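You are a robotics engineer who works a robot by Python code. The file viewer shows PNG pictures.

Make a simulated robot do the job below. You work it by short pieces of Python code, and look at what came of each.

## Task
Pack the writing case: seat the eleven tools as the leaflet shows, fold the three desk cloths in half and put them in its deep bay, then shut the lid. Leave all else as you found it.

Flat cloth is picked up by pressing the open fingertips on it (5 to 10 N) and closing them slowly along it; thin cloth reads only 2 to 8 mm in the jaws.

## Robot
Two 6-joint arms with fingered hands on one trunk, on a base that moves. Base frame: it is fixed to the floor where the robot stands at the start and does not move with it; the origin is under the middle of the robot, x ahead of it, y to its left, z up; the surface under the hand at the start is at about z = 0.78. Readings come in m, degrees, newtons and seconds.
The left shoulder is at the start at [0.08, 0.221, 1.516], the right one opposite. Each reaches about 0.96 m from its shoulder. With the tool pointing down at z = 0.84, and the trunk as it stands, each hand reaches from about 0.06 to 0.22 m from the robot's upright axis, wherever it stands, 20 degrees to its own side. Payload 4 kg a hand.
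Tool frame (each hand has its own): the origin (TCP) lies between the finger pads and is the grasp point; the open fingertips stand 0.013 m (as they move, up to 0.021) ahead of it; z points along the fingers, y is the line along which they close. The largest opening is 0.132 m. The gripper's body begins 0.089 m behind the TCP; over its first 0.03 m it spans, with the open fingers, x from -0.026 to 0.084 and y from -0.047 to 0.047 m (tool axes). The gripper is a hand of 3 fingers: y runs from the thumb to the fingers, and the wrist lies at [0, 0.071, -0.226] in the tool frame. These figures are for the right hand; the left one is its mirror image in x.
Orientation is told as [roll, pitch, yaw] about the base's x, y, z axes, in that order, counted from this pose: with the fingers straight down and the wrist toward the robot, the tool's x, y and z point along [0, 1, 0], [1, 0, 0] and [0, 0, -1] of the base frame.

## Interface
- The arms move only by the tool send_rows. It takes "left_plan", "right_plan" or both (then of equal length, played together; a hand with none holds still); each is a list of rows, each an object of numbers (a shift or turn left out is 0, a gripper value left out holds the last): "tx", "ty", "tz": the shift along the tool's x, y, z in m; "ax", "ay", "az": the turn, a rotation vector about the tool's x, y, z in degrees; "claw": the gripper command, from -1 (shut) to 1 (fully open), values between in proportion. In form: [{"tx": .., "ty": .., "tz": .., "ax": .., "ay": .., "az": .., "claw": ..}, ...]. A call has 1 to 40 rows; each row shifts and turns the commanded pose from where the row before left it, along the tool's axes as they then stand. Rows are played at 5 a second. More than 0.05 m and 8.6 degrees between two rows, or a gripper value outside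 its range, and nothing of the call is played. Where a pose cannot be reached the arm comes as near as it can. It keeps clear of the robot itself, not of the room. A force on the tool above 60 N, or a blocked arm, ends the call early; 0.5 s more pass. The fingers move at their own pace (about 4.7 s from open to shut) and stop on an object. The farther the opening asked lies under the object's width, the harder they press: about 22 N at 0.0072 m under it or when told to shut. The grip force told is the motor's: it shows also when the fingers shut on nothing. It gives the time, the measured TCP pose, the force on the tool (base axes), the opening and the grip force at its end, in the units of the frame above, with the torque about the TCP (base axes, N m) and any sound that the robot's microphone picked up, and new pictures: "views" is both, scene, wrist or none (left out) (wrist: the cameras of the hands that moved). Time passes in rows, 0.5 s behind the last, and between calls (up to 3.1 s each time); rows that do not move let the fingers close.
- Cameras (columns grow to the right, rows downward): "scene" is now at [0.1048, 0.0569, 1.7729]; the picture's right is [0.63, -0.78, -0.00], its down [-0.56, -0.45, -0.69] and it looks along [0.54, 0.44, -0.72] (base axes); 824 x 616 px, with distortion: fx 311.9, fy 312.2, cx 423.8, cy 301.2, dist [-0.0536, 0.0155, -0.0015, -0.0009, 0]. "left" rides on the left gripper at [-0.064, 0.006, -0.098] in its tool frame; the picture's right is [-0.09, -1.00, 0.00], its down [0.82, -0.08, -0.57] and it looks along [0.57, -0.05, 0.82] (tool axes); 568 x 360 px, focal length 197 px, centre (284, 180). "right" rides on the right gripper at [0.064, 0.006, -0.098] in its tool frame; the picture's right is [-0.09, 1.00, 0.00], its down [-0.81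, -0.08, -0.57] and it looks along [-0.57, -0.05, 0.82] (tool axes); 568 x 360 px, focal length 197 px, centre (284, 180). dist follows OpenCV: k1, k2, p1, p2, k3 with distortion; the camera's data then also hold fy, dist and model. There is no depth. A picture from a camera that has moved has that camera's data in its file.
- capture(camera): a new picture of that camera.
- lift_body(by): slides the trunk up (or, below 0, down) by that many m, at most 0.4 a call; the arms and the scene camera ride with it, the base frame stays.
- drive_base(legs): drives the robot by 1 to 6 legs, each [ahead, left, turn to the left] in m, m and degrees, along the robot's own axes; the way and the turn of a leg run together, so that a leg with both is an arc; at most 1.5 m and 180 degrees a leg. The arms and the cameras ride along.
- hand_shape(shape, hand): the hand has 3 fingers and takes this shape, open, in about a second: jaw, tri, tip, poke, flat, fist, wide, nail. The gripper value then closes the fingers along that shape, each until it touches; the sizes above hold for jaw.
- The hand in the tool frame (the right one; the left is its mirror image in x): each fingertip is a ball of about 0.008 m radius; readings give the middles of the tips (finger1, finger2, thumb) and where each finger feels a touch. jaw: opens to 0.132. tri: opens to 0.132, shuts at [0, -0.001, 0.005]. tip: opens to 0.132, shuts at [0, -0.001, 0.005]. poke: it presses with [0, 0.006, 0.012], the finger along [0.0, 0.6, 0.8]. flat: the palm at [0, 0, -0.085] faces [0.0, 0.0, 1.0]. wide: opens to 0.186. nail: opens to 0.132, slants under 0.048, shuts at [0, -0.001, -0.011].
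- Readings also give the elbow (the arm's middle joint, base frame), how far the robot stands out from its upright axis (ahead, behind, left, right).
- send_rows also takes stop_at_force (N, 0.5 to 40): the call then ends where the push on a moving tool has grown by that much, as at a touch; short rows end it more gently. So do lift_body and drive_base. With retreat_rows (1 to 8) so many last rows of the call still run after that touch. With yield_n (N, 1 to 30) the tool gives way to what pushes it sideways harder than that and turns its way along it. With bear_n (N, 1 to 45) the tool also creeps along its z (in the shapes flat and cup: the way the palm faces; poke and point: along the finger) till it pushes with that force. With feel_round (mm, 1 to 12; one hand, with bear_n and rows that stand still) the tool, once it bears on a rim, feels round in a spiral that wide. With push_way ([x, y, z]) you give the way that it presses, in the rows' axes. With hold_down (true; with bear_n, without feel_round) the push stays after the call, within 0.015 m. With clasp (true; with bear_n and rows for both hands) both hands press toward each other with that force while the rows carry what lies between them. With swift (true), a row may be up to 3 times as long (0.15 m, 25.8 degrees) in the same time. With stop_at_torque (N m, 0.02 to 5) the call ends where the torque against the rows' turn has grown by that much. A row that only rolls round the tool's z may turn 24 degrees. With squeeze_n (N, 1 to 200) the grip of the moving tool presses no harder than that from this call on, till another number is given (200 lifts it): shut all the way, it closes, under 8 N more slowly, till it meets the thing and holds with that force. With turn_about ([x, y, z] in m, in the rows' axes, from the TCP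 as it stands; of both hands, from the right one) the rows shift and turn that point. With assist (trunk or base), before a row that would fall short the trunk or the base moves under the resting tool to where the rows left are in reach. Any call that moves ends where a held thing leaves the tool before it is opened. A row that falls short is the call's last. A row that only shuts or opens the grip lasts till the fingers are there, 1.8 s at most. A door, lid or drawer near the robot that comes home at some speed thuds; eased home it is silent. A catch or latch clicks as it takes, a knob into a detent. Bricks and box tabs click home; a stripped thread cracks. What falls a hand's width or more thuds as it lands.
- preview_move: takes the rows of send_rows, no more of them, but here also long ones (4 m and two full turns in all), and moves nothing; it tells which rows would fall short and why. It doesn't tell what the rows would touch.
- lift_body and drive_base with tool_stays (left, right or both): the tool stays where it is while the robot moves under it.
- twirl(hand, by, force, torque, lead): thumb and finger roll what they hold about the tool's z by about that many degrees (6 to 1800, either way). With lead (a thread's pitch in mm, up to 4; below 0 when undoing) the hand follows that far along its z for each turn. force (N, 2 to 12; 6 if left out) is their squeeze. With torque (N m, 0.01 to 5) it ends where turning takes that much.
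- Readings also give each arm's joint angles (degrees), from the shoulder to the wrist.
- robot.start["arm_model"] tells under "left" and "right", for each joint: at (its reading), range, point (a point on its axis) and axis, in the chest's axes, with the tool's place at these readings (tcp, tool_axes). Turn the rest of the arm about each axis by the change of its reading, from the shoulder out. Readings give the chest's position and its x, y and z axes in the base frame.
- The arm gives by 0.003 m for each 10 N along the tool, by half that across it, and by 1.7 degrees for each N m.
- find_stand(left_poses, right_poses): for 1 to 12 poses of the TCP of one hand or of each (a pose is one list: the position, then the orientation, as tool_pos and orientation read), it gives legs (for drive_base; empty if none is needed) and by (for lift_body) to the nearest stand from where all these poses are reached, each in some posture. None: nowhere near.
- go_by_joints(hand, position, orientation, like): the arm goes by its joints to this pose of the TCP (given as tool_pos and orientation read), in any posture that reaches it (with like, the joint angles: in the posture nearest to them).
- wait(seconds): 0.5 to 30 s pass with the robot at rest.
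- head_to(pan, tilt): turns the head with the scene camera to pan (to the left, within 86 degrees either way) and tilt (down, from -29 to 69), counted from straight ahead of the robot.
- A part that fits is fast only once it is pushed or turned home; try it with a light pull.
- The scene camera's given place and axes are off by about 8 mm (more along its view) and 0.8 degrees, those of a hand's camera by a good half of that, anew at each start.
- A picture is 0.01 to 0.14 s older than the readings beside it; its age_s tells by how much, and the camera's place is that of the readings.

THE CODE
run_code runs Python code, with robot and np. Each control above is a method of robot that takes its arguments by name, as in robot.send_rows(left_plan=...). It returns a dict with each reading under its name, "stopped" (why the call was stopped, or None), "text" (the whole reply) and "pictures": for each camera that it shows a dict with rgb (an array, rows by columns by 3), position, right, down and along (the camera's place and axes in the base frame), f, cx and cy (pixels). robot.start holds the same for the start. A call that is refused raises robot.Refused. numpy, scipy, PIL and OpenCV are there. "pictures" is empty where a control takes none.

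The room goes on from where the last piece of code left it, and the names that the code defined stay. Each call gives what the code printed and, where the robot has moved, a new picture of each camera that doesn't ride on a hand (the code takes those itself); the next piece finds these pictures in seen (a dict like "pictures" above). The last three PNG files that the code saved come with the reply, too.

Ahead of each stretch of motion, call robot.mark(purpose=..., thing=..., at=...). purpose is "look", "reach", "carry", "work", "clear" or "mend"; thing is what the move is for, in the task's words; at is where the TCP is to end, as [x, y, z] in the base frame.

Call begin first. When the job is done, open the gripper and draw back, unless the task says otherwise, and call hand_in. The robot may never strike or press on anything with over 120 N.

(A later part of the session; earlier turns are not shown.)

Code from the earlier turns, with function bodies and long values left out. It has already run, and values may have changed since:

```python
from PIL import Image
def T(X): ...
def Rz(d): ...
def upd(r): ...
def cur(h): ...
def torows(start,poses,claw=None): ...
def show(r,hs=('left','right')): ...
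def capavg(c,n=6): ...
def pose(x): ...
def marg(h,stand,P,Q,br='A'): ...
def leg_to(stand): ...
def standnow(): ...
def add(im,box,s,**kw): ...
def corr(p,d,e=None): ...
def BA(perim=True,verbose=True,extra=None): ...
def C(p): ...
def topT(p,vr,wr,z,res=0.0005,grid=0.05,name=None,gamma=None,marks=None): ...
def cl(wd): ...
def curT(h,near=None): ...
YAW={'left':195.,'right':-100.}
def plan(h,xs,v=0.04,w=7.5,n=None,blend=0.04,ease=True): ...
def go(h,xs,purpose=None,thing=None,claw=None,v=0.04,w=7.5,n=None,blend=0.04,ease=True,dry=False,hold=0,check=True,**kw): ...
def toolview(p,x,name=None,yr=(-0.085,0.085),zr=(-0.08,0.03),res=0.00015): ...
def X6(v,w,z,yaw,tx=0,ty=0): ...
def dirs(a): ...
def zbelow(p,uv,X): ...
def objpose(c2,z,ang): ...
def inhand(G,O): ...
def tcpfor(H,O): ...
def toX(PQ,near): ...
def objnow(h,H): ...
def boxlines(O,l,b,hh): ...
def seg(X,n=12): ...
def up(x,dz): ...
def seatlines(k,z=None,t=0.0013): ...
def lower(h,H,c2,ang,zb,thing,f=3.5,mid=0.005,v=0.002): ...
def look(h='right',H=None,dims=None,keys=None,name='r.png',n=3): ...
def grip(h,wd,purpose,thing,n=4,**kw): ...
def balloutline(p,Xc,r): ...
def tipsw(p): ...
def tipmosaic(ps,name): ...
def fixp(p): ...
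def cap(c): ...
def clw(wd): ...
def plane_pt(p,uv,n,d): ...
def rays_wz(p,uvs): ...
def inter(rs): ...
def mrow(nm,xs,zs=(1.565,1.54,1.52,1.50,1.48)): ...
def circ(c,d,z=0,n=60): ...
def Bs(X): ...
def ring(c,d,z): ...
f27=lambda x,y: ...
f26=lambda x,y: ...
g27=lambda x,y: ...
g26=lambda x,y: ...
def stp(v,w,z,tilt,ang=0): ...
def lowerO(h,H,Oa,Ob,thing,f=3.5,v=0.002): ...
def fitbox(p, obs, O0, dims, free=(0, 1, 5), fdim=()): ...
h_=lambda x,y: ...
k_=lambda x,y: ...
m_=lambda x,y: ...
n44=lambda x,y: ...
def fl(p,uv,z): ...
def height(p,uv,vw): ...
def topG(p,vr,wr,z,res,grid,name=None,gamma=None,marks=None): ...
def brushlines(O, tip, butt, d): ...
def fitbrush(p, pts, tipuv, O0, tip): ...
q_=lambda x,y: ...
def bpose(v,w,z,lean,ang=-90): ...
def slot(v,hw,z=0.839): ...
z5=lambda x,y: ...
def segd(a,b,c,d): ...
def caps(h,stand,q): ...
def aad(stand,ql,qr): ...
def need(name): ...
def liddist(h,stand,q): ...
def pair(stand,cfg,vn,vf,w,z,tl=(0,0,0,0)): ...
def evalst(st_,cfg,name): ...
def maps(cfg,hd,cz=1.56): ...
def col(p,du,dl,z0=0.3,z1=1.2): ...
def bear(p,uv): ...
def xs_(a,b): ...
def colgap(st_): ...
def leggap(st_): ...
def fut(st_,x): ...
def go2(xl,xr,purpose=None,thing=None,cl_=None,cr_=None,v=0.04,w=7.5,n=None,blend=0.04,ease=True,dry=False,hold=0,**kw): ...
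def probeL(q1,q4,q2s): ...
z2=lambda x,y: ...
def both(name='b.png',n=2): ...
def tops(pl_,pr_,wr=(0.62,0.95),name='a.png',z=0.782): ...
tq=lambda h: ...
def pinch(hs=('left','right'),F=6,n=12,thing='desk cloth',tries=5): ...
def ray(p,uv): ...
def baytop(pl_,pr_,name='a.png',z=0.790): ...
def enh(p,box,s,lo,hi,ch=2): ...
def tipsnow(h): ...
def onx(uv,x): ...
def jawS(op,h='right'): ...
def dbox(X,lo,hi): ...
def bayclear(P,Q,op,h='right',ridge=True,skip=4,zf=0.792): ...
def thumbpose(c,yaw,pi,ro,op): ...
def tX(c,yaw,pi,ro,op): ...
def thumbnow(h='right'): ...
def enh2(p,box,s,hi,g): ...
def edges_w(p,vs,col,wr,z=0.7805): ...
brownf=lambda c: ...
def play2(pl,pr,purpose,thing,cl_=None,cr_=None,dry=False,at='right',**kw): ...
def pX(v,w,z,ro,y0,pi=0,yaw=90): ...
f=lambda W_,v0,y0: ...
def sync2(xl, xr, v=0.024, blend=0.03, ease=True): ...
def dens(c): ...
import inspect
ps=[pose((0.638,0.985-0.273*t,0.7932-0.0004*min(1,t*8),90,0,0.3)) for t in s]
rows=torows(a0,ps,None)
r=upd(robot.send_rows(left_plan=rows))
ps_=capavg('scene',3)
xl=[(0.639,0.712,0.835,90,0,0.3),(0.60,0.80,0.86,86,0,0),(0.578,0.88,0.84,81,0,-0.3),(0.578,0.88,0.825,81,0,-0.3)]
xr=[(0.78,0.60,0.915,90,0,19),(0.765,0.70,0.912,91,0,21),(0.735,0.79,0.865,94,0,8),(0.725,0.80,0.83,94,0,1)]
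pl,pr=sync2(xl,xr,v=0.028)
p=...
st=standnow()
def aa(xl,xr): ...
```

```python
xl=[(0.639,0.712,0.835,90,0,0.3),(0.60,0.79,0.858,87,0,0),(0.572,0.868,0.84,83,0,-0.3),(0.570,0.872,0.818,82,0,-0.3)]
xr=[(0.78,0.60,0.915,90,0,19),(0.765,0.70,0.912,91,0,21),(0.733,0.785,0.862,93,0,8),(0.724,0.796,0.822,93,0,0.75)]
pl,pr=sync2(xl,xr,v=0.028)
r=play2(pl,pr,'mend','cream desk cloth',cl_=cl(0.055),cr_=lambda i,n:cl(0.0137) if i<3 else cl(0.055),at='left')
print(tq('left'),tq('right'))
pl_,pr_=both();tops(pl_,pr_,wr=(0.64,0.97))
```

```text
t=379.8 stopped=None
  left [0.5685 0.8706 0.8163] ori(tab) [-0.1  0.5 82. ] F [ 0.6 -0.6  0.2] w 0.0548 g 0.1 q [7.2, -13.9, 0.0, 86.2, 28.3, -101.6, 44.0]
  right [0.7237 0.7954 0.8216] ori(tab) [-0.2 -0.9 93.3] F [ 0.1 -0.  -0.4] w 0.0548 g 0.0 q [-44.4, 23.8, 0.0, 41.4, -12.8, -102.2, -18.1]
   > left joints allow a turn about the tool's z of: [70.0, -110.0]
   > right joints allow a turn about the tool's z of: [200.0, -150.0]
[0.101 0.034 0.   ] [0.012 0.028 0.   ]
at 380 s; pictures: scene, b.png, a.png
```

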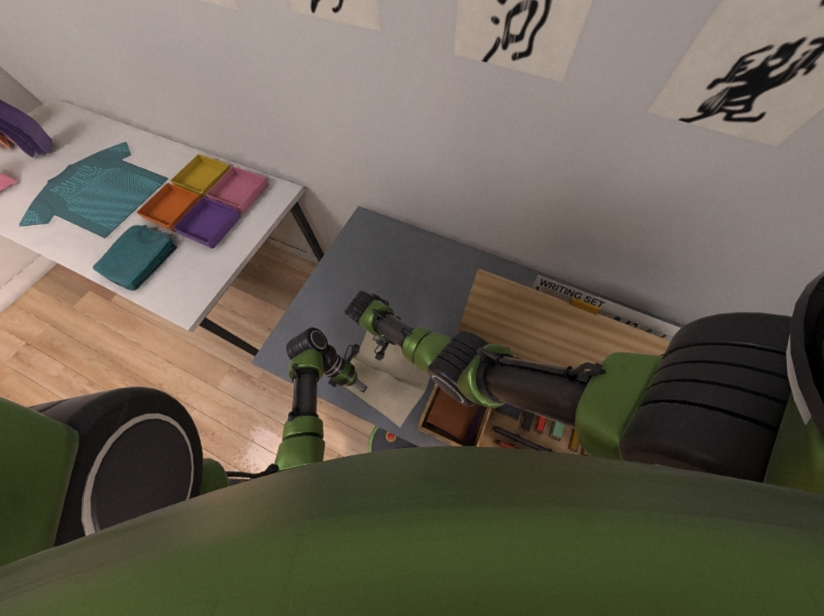

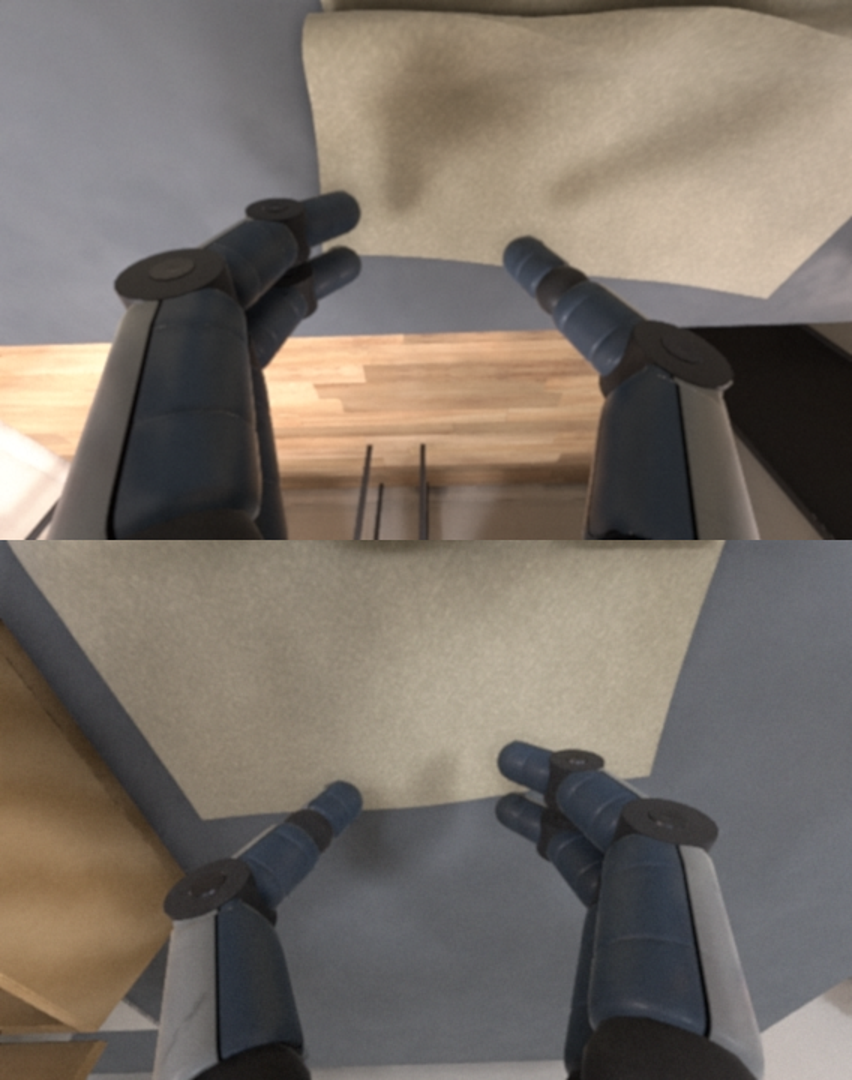

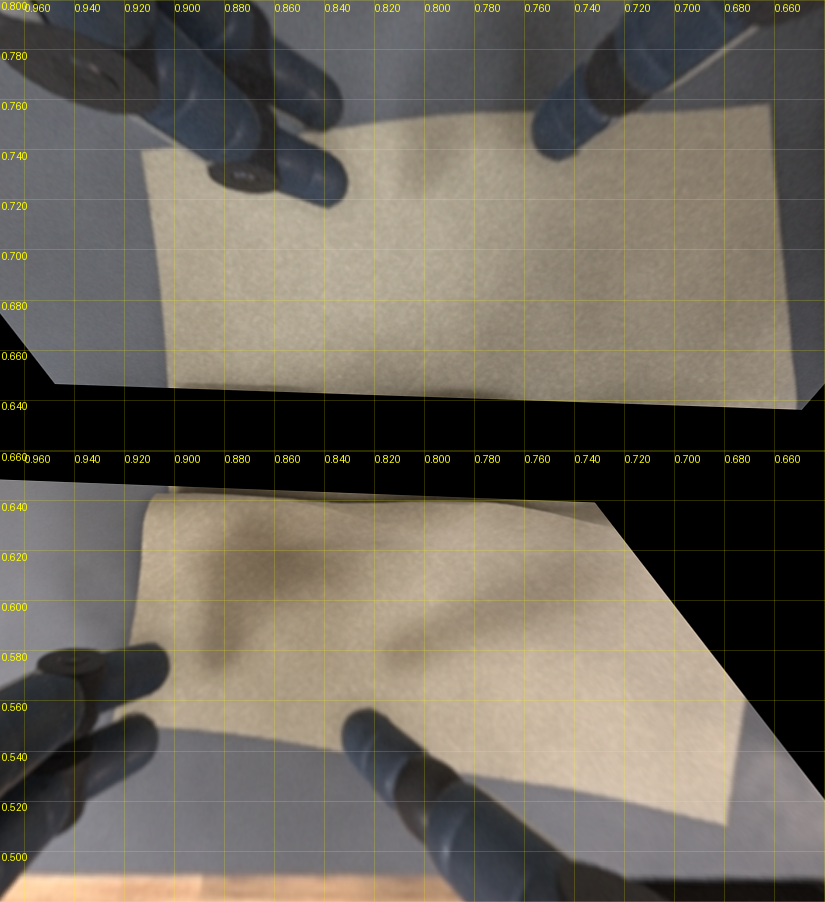

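```python
XL=(0.573,0.866,0.7935,80.5,0,0.0);XR=(0.722,0.788,0.7935,94,0,0.75)
r=go2([(0.573,0.866,0.803,80.5,0,0.0),XL],[(0.722,0.788,0.803,94,0,0.75),XR],'mend','cream desk cloth',v=0.008,hold=1,blend=0.005)
print(tq('left'),tq('right'),r.get('left_touch'),r.get('right_touch'))
```

```text
t=381.7 stopped=None
  left [0.5736 0.8666 0.7948] ori(tab) [-0.1 -0.2 80.8] F [ 0.3 -1.1  5. ] w 0.0554 g 0.1 q [5.2, -12.2, 0.0, 81.0, 27.9, -97.5, 42.9]
  right [0.7219 0.788  0.7945] ori(tab) [-0.2 -0.7 93.8] F [-0.3 -0.8  3.4] w 0.0551 g 0.1 q [-44.4, 27.9, 0.0, 28.7, -12.8, -93.9, -16.6]
   > right_touch: [-, -, [0.0007, -0.0397, 0.0136]]
   > left joints allow a turn about the tool's z of: [60.0, -110.0]
   > right joints allow a turn about the tool's z of: [200.0, -150.0]
[ 0.067  0.004 -0.02 ] [ 0.102 -0.042  0.02 ] None [None, None, [0.0007, -0.0397, 0.0136]]
at 382 s; pictures: scene
```

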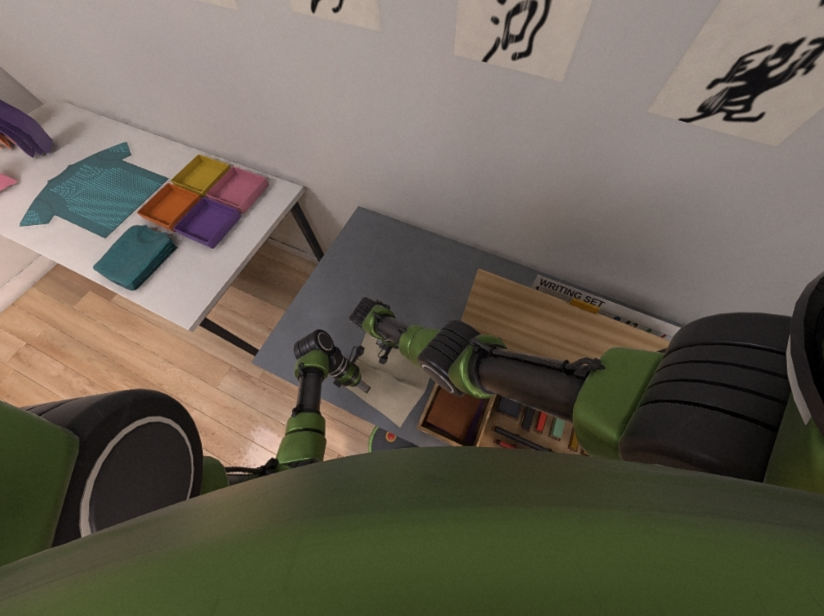

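```python
def fan(X,ang,ext,t,dz=0):
    c=np.array([0.637,0.652]);a=np.radians(ang*t);Rm=np.array([[np.cos(a),-np.sin(a)],[np.sin(a),np.cos(a)]])
    p=c+Rm@(np.array(X[:2])-c)+np.array(ext)*t
    return (p[0],p[1],X[2]+dz*min(1,t*5),X[3]+ang*t,X[4],X[5])
sp=np.array([0.4,0.8,1,1,1,0.8,0.4]);s=np.cumsum(sp)/sp.sum()
fl_=[fan(XL,9.9,(-0.004,0),t) for t in s];fr_=[fan(XR,-4.3,(0.001,0),t,-0.0006) for t in s]
print(np.round(fl_[-1],4),np.round(fr_[-1],4))
rl=torows(pose(XL),[pose(x) for x in fl_]);rr=torows(pose(XR),[pose(x) for x in fr_])
t=robot.preview_move(left_plan=rl,right_plan=rr)['text'];print(t[:100])
if 'fall short' not in t:
    robot.mark(purpose='mend',thing='cream desk cloth',at=[float(x) for x in pose(fl_[-1])[0]])
    r=upd(robot.send_rows(left_plan=rl,right_plan=rr));show(r);XL,XR=fl_[-1],fr_[-1]
    print(tq('left'),tq('right'))
    pl_,pr_=both();tops(pl_,pr_,wr=(0.64,0.97))
```

```text
[ 0.5332  0.8518  0.7935 90.4     0.      0.    ] [ 0.733   0.7812  0.7929 89.7     0.      0.75  ]
every row is in reach
left fingertips at the last pose, as now bent (base frame): [[0.16, 1.028, 0.7
t=383.7 stopped=None
  left [0.5347 0.8533 0.7947] ori(tab) [-0.3 -0.1 90.4] F [2.9 0.7 3.7] w 0.0551 g 0.0 q [10.3, -19.1, 0.0, 86.3, 30.1, -94.1, 45.8]
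  right [0.7322 0.7833 0.7947] ori(tab) [ 0.2 -0.8 89.6] F [-3.7  2.3  5.9] w 0.0545 g 0.0 q [-42.3, 27.6, 0.0, 29.3, -11.3, -94.5, -15.2]
   > right_touch: [-, -, [-0.0008, -0.0387, 0.0143]]
   > left joints allow a turn about the tool's z of: [230.0, -90.0]
   > right joints allow a turn about the tool's z of: [190.0, -150.0]
[ 0.132 -0.022 -0.03 ] [ 0.105 -0.163  0.06 ]
at 384 s; pictures: scene, b.png, a.png
```

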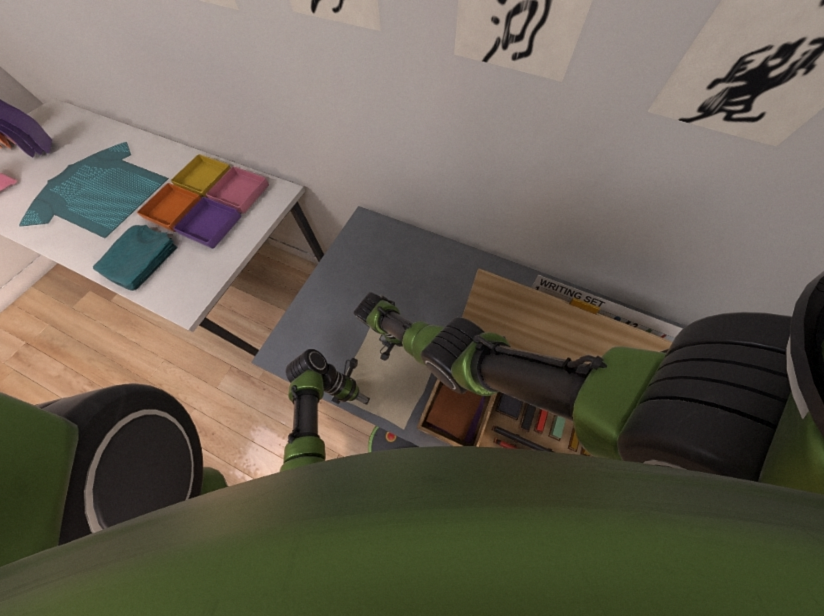

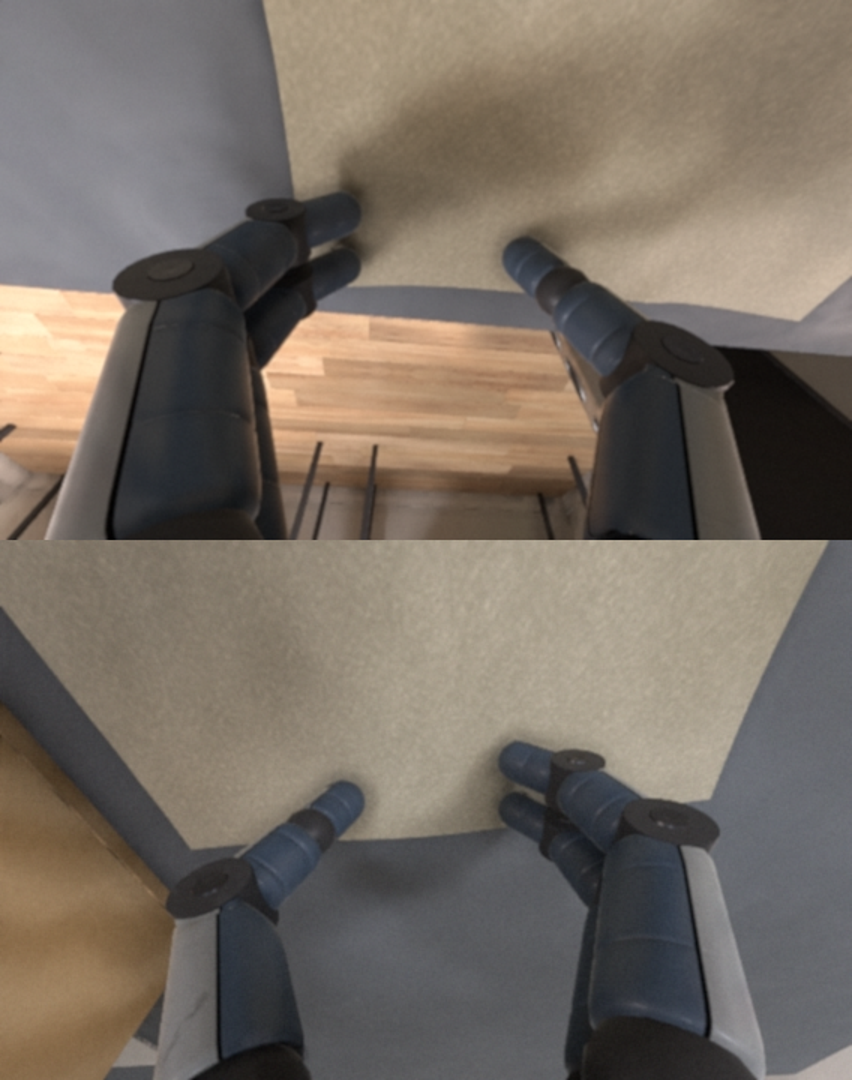

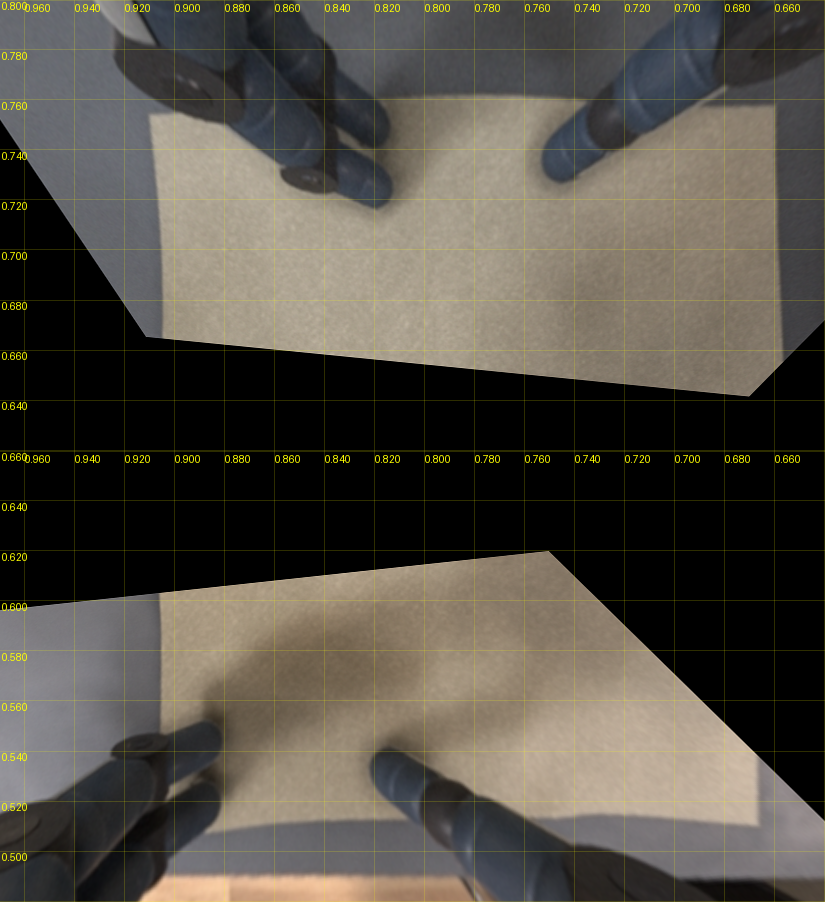

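```python
xs=[(0.5335,0.852,0.806,90.3,0,0),(0.539,0.82,0.815,90,0,0),(0.543,0.785,0.808,90,0,0.1),(0.543,0.785,0.801,90,0,0.1)]
ps=plan('left',xs,v=0.018,blend=0.012)
rows=torows(pose(XL),ps,None)
t=robot.preview_move(left_plan=rows)['text'];print(len(rows),t[:60])
if 'fall short' not in t:
    robot.mark(purpose='reach',thing='cream desk cloth',at=[float(x) for x in ps[-1][0]])
    r=upd(robot.send_rows(left_plan=rows));show(r);XL=xs[-1];YAW['left']=90
    print(tq('left'),tq('right'))
    pl_,pr_=both(n=3);tops(pl_,pr_,wr=(0.64,0.97))
    colc=lambda c:((c[:,0]-c[:,2])>8).astype(float)
    for e in edges_w(C(pl_),[0.52,0.54,0.56,0.58,0.6],colc,(0.645,0.95)): print('L',e)
    for e in edges_w(C(pr_),[0.68,0.70,0.72,0.74],colc,(0.645,0.95)): print('R',e)
```

```text
7 every row is in reach
left fingertips at the last pose, as n
t=385.6 stopped=None
  left [0.5436 0.7856 0.8005] ori(tab) [ 0.2 -0.2 90.3] F [ 0.3 -0.5  0.2] w 0.0551 g 0.1 q [-8.1, -22.9, 0.0, 90.0, 36.8, -84.9, 60.0]
  right [0.7327 0.7827 0.7944] ori(tab) [ 0.1 -0.7 89.5] F [-1.7  1.3  3.7] w 0.0554 g 0.1 q [-42.2, 27.9, 0.0, 28.7, -11.3, -94.4, -15.2]
   > right_touch: [-, -, [-0.0023, -0.0403, 0.0141]]
   > left joints allow a turn about the tool's z of: [260.0, -70.0]
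[ 0.089  0.006 -0.03 ] [ 0.028 -0.088  0.01 ]
L (0.52, np.float64(0.6645), np.float64(0.909), np.float64(0.7867), np.float64(0.2445), True)
L (0.54, np.float64(0.6645), np.float64(0.908), np.float64(0.7862), np.float64(0.2435), True)
L (0.56, np.float64(0.6645), np.float64(0.907), np.float64(0.7857), np.float64(0.2425), True)
L (0.58, np.float64(0.663), np.float64(0.907), np.float64(0.785), np.float64(0.244), True)
L (0.6, np.float64(0.6605), np.float64(0.9085), np.float64(0.7845), np.float64(0.248), True)
R (0.68, np.float64(0.6555), np.float64(0.9055), np.float64(0.7805), np.float64(0.25), True)
R (0.7, np.float64(0.6565), np.float64(0.906), np.float64(0.7812), np.float64(0.2495), True)
R (0.72, np.float64(0.6565), np.float64(0.907), np.float64(0.7817), np.float64(0.2505), True)
R (0.74, np.float64(0.657), np.float64(0.9085), np.float64(0.7827), np.float64(0.2515), True)
at 386 s; pictures: scene, b.png, a.png
```

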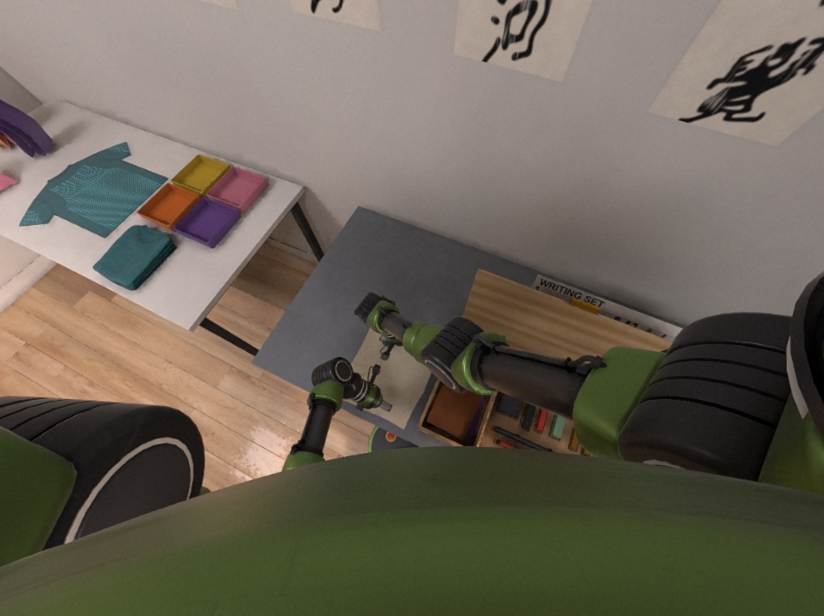

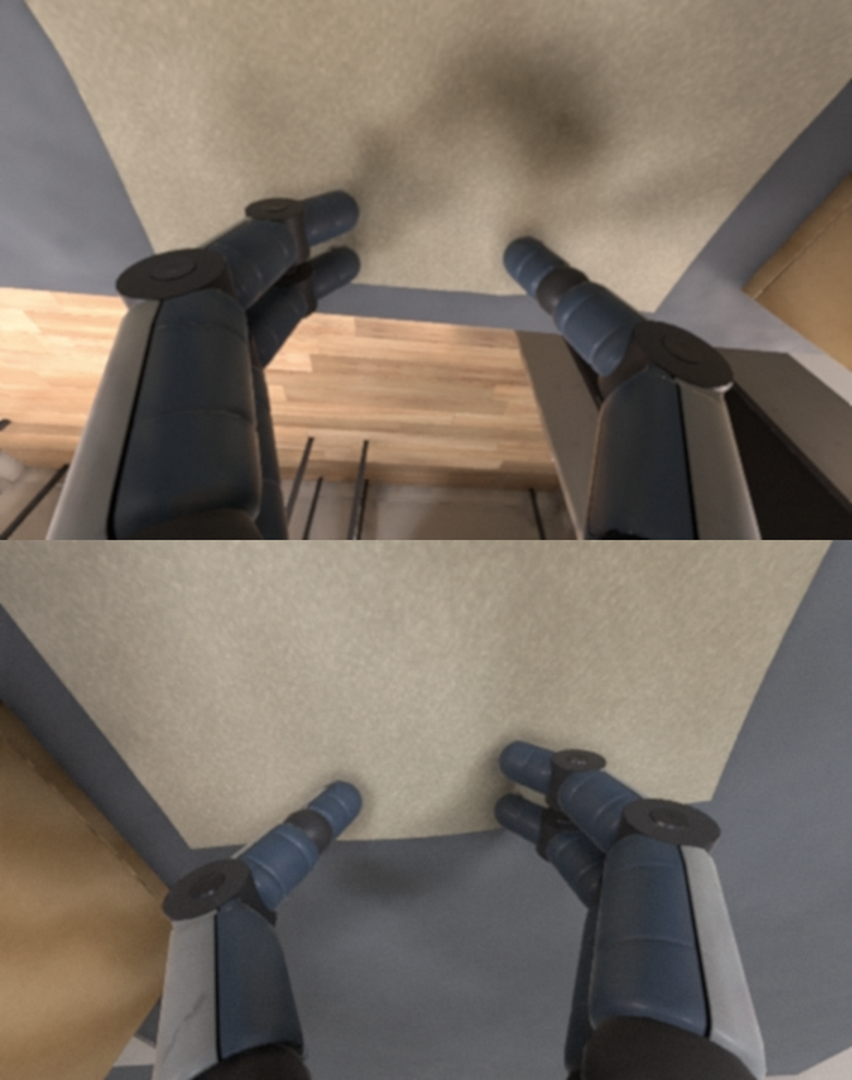

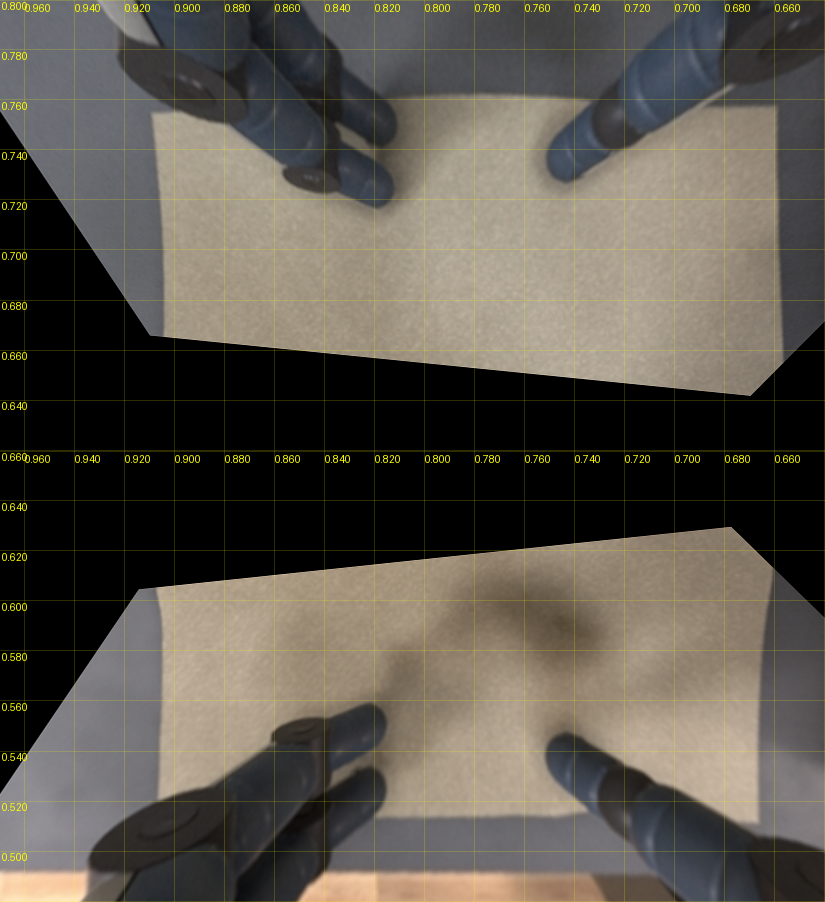

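```python
XL2=(0.5435,0.7838,0.7931,90,0,0.1);XR2=(XR[0]-0.0005,XR[1]+0.0005,XR[2]-0.0009,XR[3],0,XR[5])
mid=(np.array(XL)+np.array(XL2))/2;mid[:2]=XL2[:2];mid[2]=0.7965
rl=torows(pose(XL),[pose(mid),pose(XL2),pose(XL2)]);rr=torows(pose(XR),[pose((np.array(XR)+XR2)/2),pose(XR2),pose(XR2)])
t=robot.preview_move(left_plan=rl,right_plan=rr)['text'];print(t[:60])
robot.mark(purpose='reach',thing='cream desk cloth',at=[float(x) for x in pose(XL2)[0]])
r=upd(robot.send_rows(left_plan=rl,right_plan=rr));show(r);XL,XR=XL2,XR2
print(tq('left'),tq('right'),r['left_fingertips'],r['right_fingertips'])
```

```text
every row is in reach
left fingertips at the last pose, as n
t=386.5 stopped=None
  left [0.5434 0.7846 0.7949] ori(tab) [ 0.  -0.4 90.4] F [-0.2 -0.2  6.9] w 0.0554 g 0.1 q [-8.3, -22.6, 0.0, 88.7, 36.9, -83.8, 59.5]
  right [0.7327 0.783  0.7946] ori(tab) [ 0.1 -0.7 89.5] F [-1.9  0.7  8.3] w 0.0548 g 0.0 q [-42.3, 28.4, 0.0, 27.7, -11.3, -93.9, -15.1]
   > right_touch: [-, -, [-0.0009, -0.0402, 0.0141]]
   > left joints allow a turn about the tool's z of: [260.0, -70.0]
   > right joints allow a turn about the tool's z of: [190.0, -150.0]
[ 0.148 -0.008  0.04 ] [-0.101 -0.164  0.02 ] [[-0.0114, 0.0365, 0.0046], [0.0119, 0.0361, 0.005], [0.0, -0.0375, 0.0041]] [[0.0124, 0.0351, 0.0049], [-0.0115, 0.0341, 0.0052], [0.0002, -0.0366, 0.0043]]
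at 387 s; pictures: scene
```

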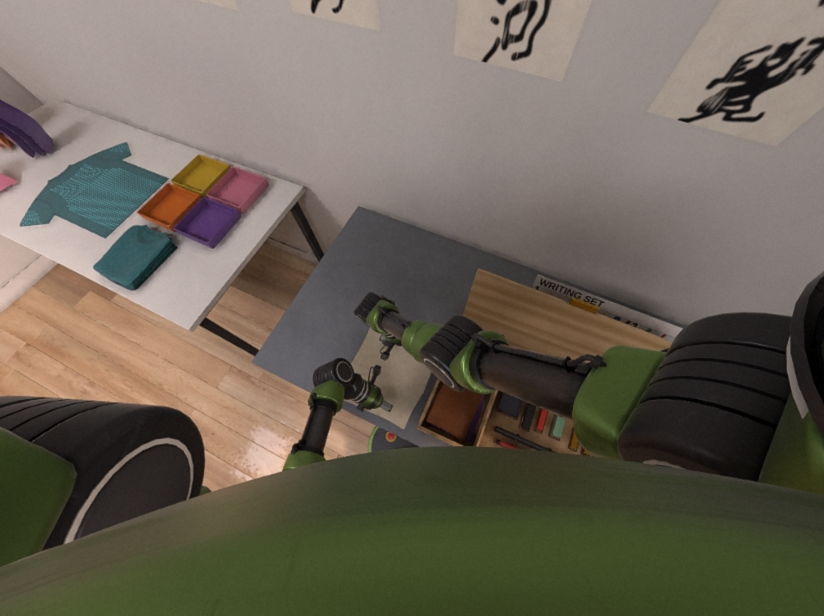

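```python
robot.mark(purpose='work',thing='cream desk cloth',at=[float(x) for x in cur('left')[0]])
r=upd(robot.send_rows(left_plan=[dict(),dict(claw=-1.),dict(claw=-1.),dict(claw=-1.)],right_plan=[dict(ax=0.25),dict(claw=-1.),dict(claw=-1.),dict(claw=-1.)],squeeze_n=12));show(r)
XR=(XR[0],XR[1],XR[2],XR[3],0,XR[5]-0.25)
print(tq('left'),tq('right'),r['left_fingertips'],r['right_fingertips'])
pl_,pr_=both(n=2)
```

```text
t=391.9 stopped=None
  left [0.5433 0.7844 0.7938] ori(tab) [ 0.2 -0.2 90.3] F [ 0.6 -0.5  2.9] w 0.0052 g 12.2 q [-8.3, -22.5, 0.0, 88.5, 37.0, -83.9, 59.4]
  right [0.7329 0.7836 0.7933] ori(tab) [ 0.1 -0.6 89.5] F [0.7 0.5 4. ] w 0.007 g 12.2 q [-42.3, 28.9, 0.0, 26.7, -11.3, -93.4, -14.9]
   > left_mean force: [1.0, -0.77, 2.75]
   > right_mean force: [0.14, 0.54, 3.46]
   > left joints allow a turn about the tool's z of: [260.0, -70.0]
   > right joints allow a turn about the tool's z of: [190.0, -150.0]
[ 0.175  0.003 -0.01 ] [ 0.216  0.127 -0.02 ] [[-0.0124, 0.007, 0.003], [0.0122, 0.0036, 0.004], [0.0001, -0.0081, 0.002]] [[0.0117, 0.0181, 0.0039], [-0.0118, 0.0203, 0.0032], [0.0001, 0.0066, -0.0001]]
at 392 s; pictures: scene, b.png
```

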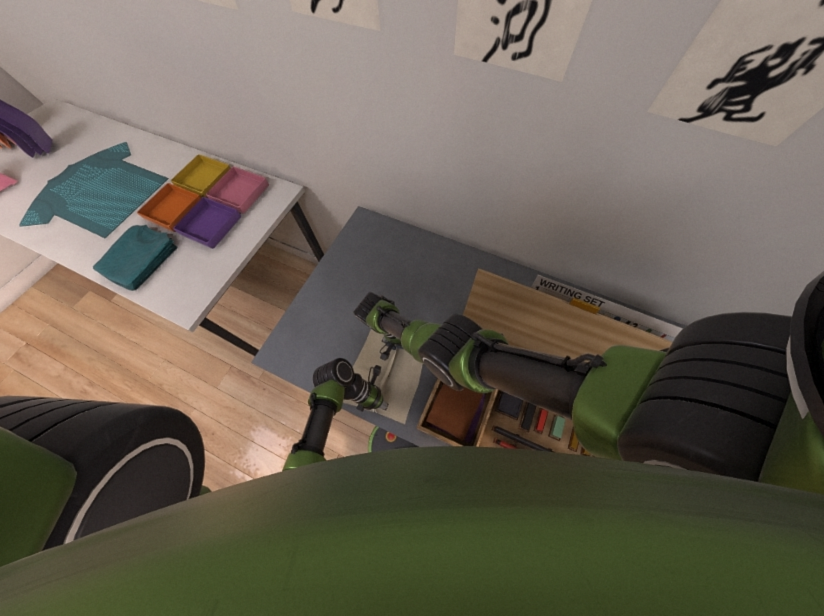

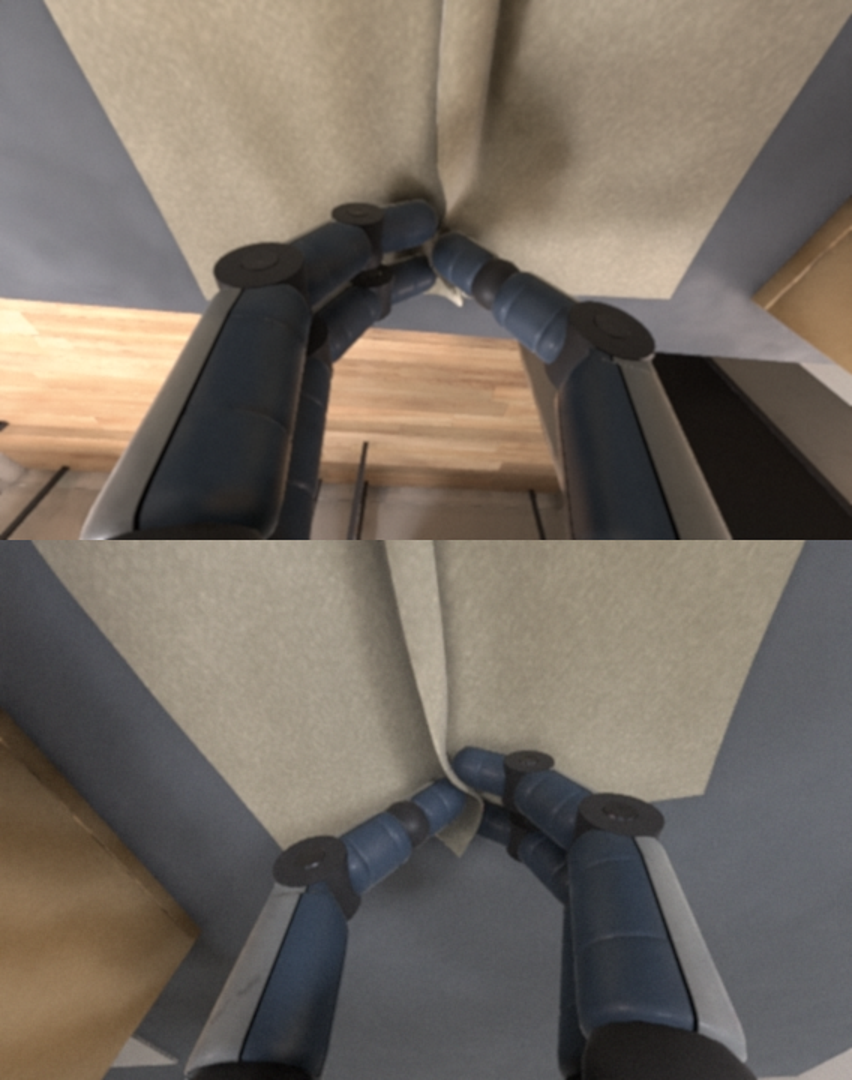

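```python
L1=[(0.5438,0.7838,0.7965,90,0,0.1),(0.5445,0.7838,0.806,90,0,0.5),(0.5455,0.7838,0.818,90,0,1),(0.546,0.7838,0.826,90,0,1.5)]
R1=[(0.7322,0.7815,0.7960,89.7,0,0.5),(0.7315,0.779,0.806,90,0,1.5),(0.7308,0.776,0.818,90,0,3),(0.7303,0.774,0.826,90,0,4)]
rl=torows(pose(XL),[pose(x) for x in L1]);rr=torows(pose(XR),[pose(x) for x in R1])
t=robot.preview_move(left_plan=rl,right_plan=rr)['text'];print(t[:60])
robot.mark(purpose='carry',thing='cream desk cloth',at=[float(x) for x in pose(L1[-1])[0]])
r=upd(robot.send_rows(left_plan=rl,right_plan=rr));show(r);XL,XR=L1[-1],R1[-1]
print(tq('left'),tq('right'),r['left_fingertips'],r['right_fingertips'])
pl_,pr_=both(n=2)
```

```text
every row is in reach
left fingertips at the last pose, as n
t=393.4 stopped=None
  left [0.5464 0.7842 0.8254] ori(tab) [ 0.4 -1.6 90.3] F [ 0.4 -0.7 -0.8] w 0.0049 g 11.6 q [-10.4, -24.7, 0.0, 96.1, 36.0, -86.6, 64.5]
  right [0.7302 0.7745 0.8264] ori(tab) [ 0.2 -3.6 89.9] F [-0.2 -0.6 -0.3] w 0.0058 g 12.9 q [-41.8, 16.7, 0.0, 53.8, -11.4, -105.0, -18.5]
   > left joints allow a turn about the tool's z of: [260.0, -70.0]
   > right joints allow a turn about the tool's z of: [200.0, -150.0]
[ 0.115  0.017 -0.03 ] [ 0.105 -0.033  0.   ] [[-0.0124, 0.007, 0.003], [0.0122, 0.0036, 0.004], [-0.0001, -0.0082, 0.0014]] [[0.0119, 0.0171, 0.0041], [-0.0125, 0.0198, 0.0044], [0.0001, 0.0066, -0.0001]]
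at 394 s; pictures: scene, b.png
```

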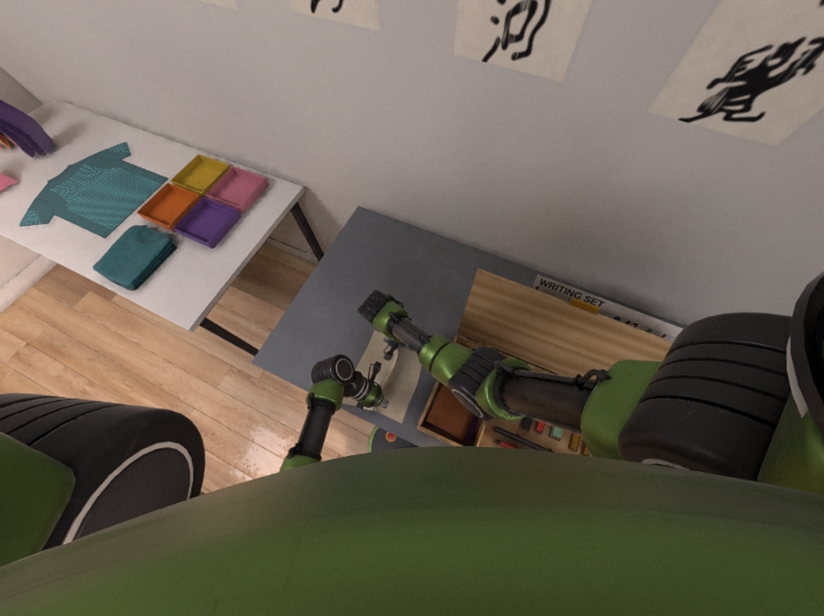

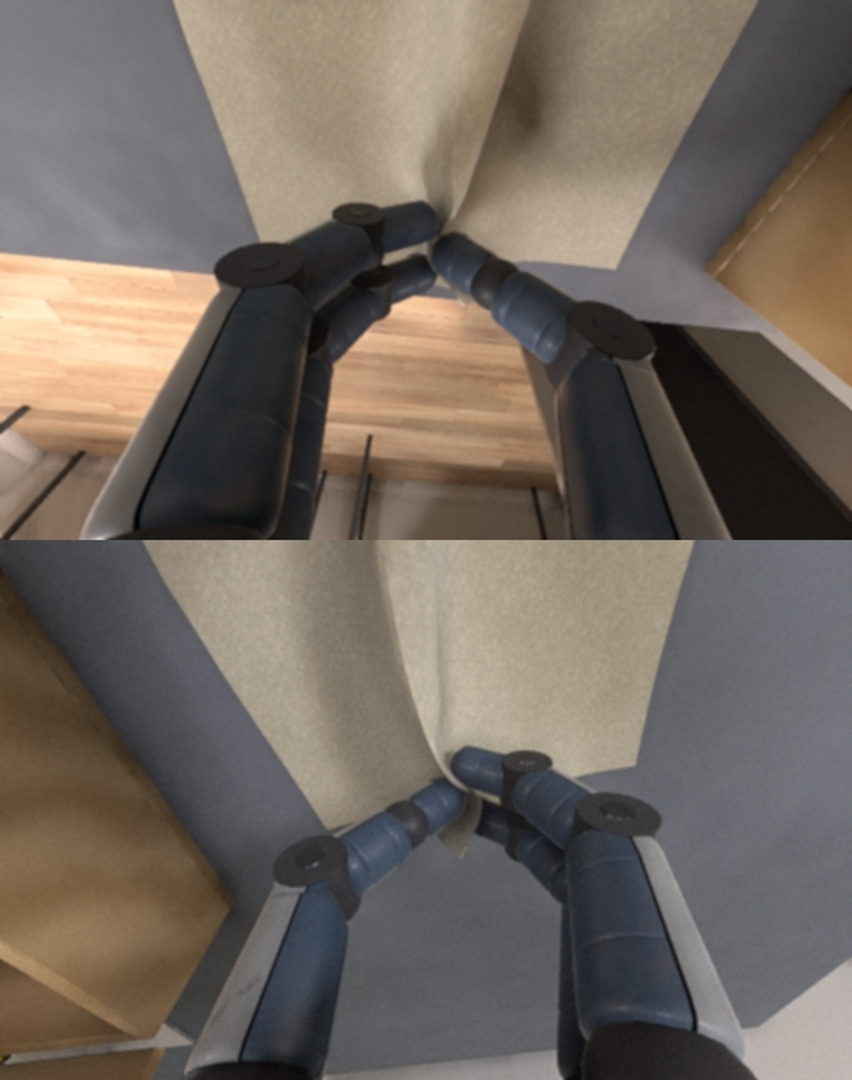

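```python
y0L,y0R=-0.0015,0.0125
vL,vR=0.5462,0.7304
upL=[(0.002,0.783,0.875,4),(0.010,0.768,0.957,10)]
upR=[(0.002,0.785,0.875,13),(0.010,0.768,0.957,28)]
pl,pr=sync2(f(upL,vL,y0L),f(upR,vR,y0R),v=0.022)
play2(pl,pr,None,None,dry=True)
for a,b in zip(pl,pr):
    pa=T(a[0]+a[1]@np.array([0,y0L,0.003]));pb=T(b[0]+b[1]@np.array([0,y0R,0.003]));print(pa.round(4),pb.round(4),round(np.linalg.norm(pa-pb),4))
```

```text
0 L [0.547 0.784 0.835] [90.  0.  2.] m28 | R [0.731 0.774 0.835] [90.  0.  5.] m8 aa 0.014 lid 0.122
1 L [0.547 0.784 0.852] [90.  0.  3.] m26 | R [0.731 0.773 0.851] [90.  0.  8.] m7 aa 0.015 lid 0.121
2 L [0.548 0.784 0.873] [90.  0.  4.] m25 | R [0.732 0.772 0.871] [90.  0. 12.] m6 aa 0.018 lid 0.118
3 L [0.55  0.781 0.894] [90.  0.  5.] m24 | R [0.734 0.769 0.89 ] [90. -0. 16.] m6 aa 0.020 lid 0.111
4 L [0.552 0.778 0.914] [90.  0.  7.] m23 | R [0.736 0.765 0.91 ] [90. -0. 20.] m6 aa 0.023 lid 0.104
5 L [0.554 0.774 0.935] [90.  0.  8.] m22 | R [0.738 0.761 0.929] [90. -0. 23.] m6 aa 0.025 lid 0.098
6 L [0.555 0.771 0.951] [90. -0.  9.] m21 | R [0.74  0.757 0.945] [90. -0. 26.] m7 aa 0.027 lid 0.095
7 L [0.556 0.769 0.96 ] [90. -0. 10.] m20 | R [0.74  0.756 0.954] [90. -0. 28.] m7 aa 0.029 lid 0.093
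8 every row is in reach
[0.5467 0.7828 0.8319] [0.7306 0.7868 0.8334] 0.1839
[0.5473 0.7829 0.8489] [0.7313 0.7861 0.8498] 0.184
[0.5481 0.7827 0.8701] [0.7323 0.7849 0.8703] 0.1842
[0.5497 0.7801 0.8907] [0.7339 0.7818 0.8907] 0.1842
[0.5517 0.7764 0.9111] [0.7359 0.7776 0.9111] 0.1842
[0.5537 0.7727 0.9315] [0.7379 0.7734 0.9315] 0.1842
[0.5553 0.7697 0.9478] [0.7395 0.7699 0.9478] 0.1842
[0.5562 0.768  0.957 ] [0.7404 0.768  0.957 ] 0.1842
at 394 s; pictures: scene
```

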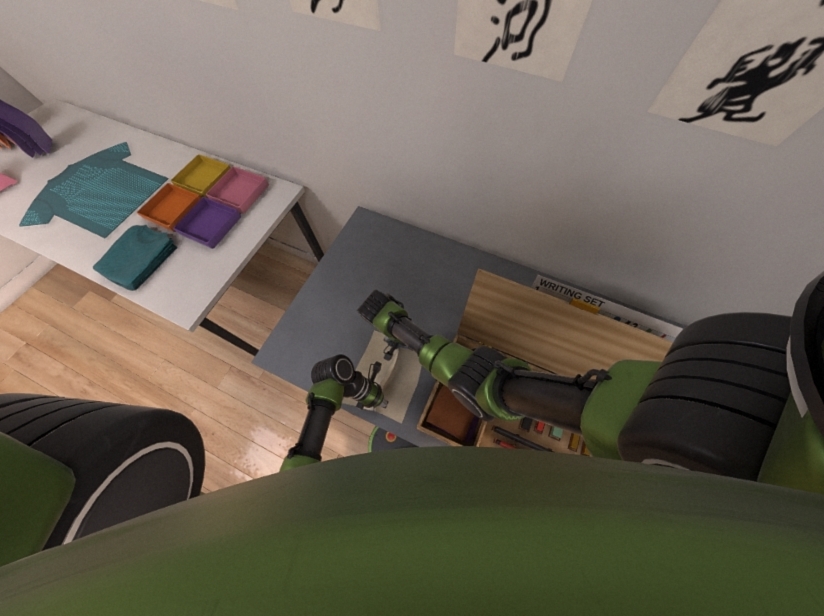

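```python
r=play2(pl,pr,'carry','cream desk cloth')
print(r['left_fingertips'],r['right_fingertips'])
pl_,pr_=both(n=2)
ps_=capavg('scene',3)
Image.fromarray(ps_['rgb'][270:470,290:560]).resize((1080,800),Image.BICUBIC).save('s.png')
```

```text
t=396.2 stopped=None
  left [0.5557 0.7687 0.9608] ori(tab) [-0.3 -9.8 89.8] F [ 0.5 -0.9 -0.9] w 0.0049 g 11.8 q [-25.0, -30.2, 0.0, 123.8, 30.2, -95.0, 87.9]
  right [0.74   0.7541 0.9534] ori(tab) [ -0.3 -28.2  90. ] F [-0.5 -0.3  0.1] w 0.0058 g 12.5 q [-34.1, -5.5, 0.0, 103.1, -5.8, -108.0, -27.9]
   > left joints allow a turn about the tool's z of: [30.0, -60.0]
   > right joints allow a turn about the tool's z of: [200.0, -130.0]
[[-0.0124, 0.007, 0.003], [0.0122, 0.0036, 0.004], [-0.0001, -0.0082, 0.0014]] [[0.0119, 0.0171, 0.0041], [-0.0119, 0.0199, 0.0031], [0.0001, 0.0066, -0.0001]]
at 398 s; pictures: scene, b.png, s.png
```

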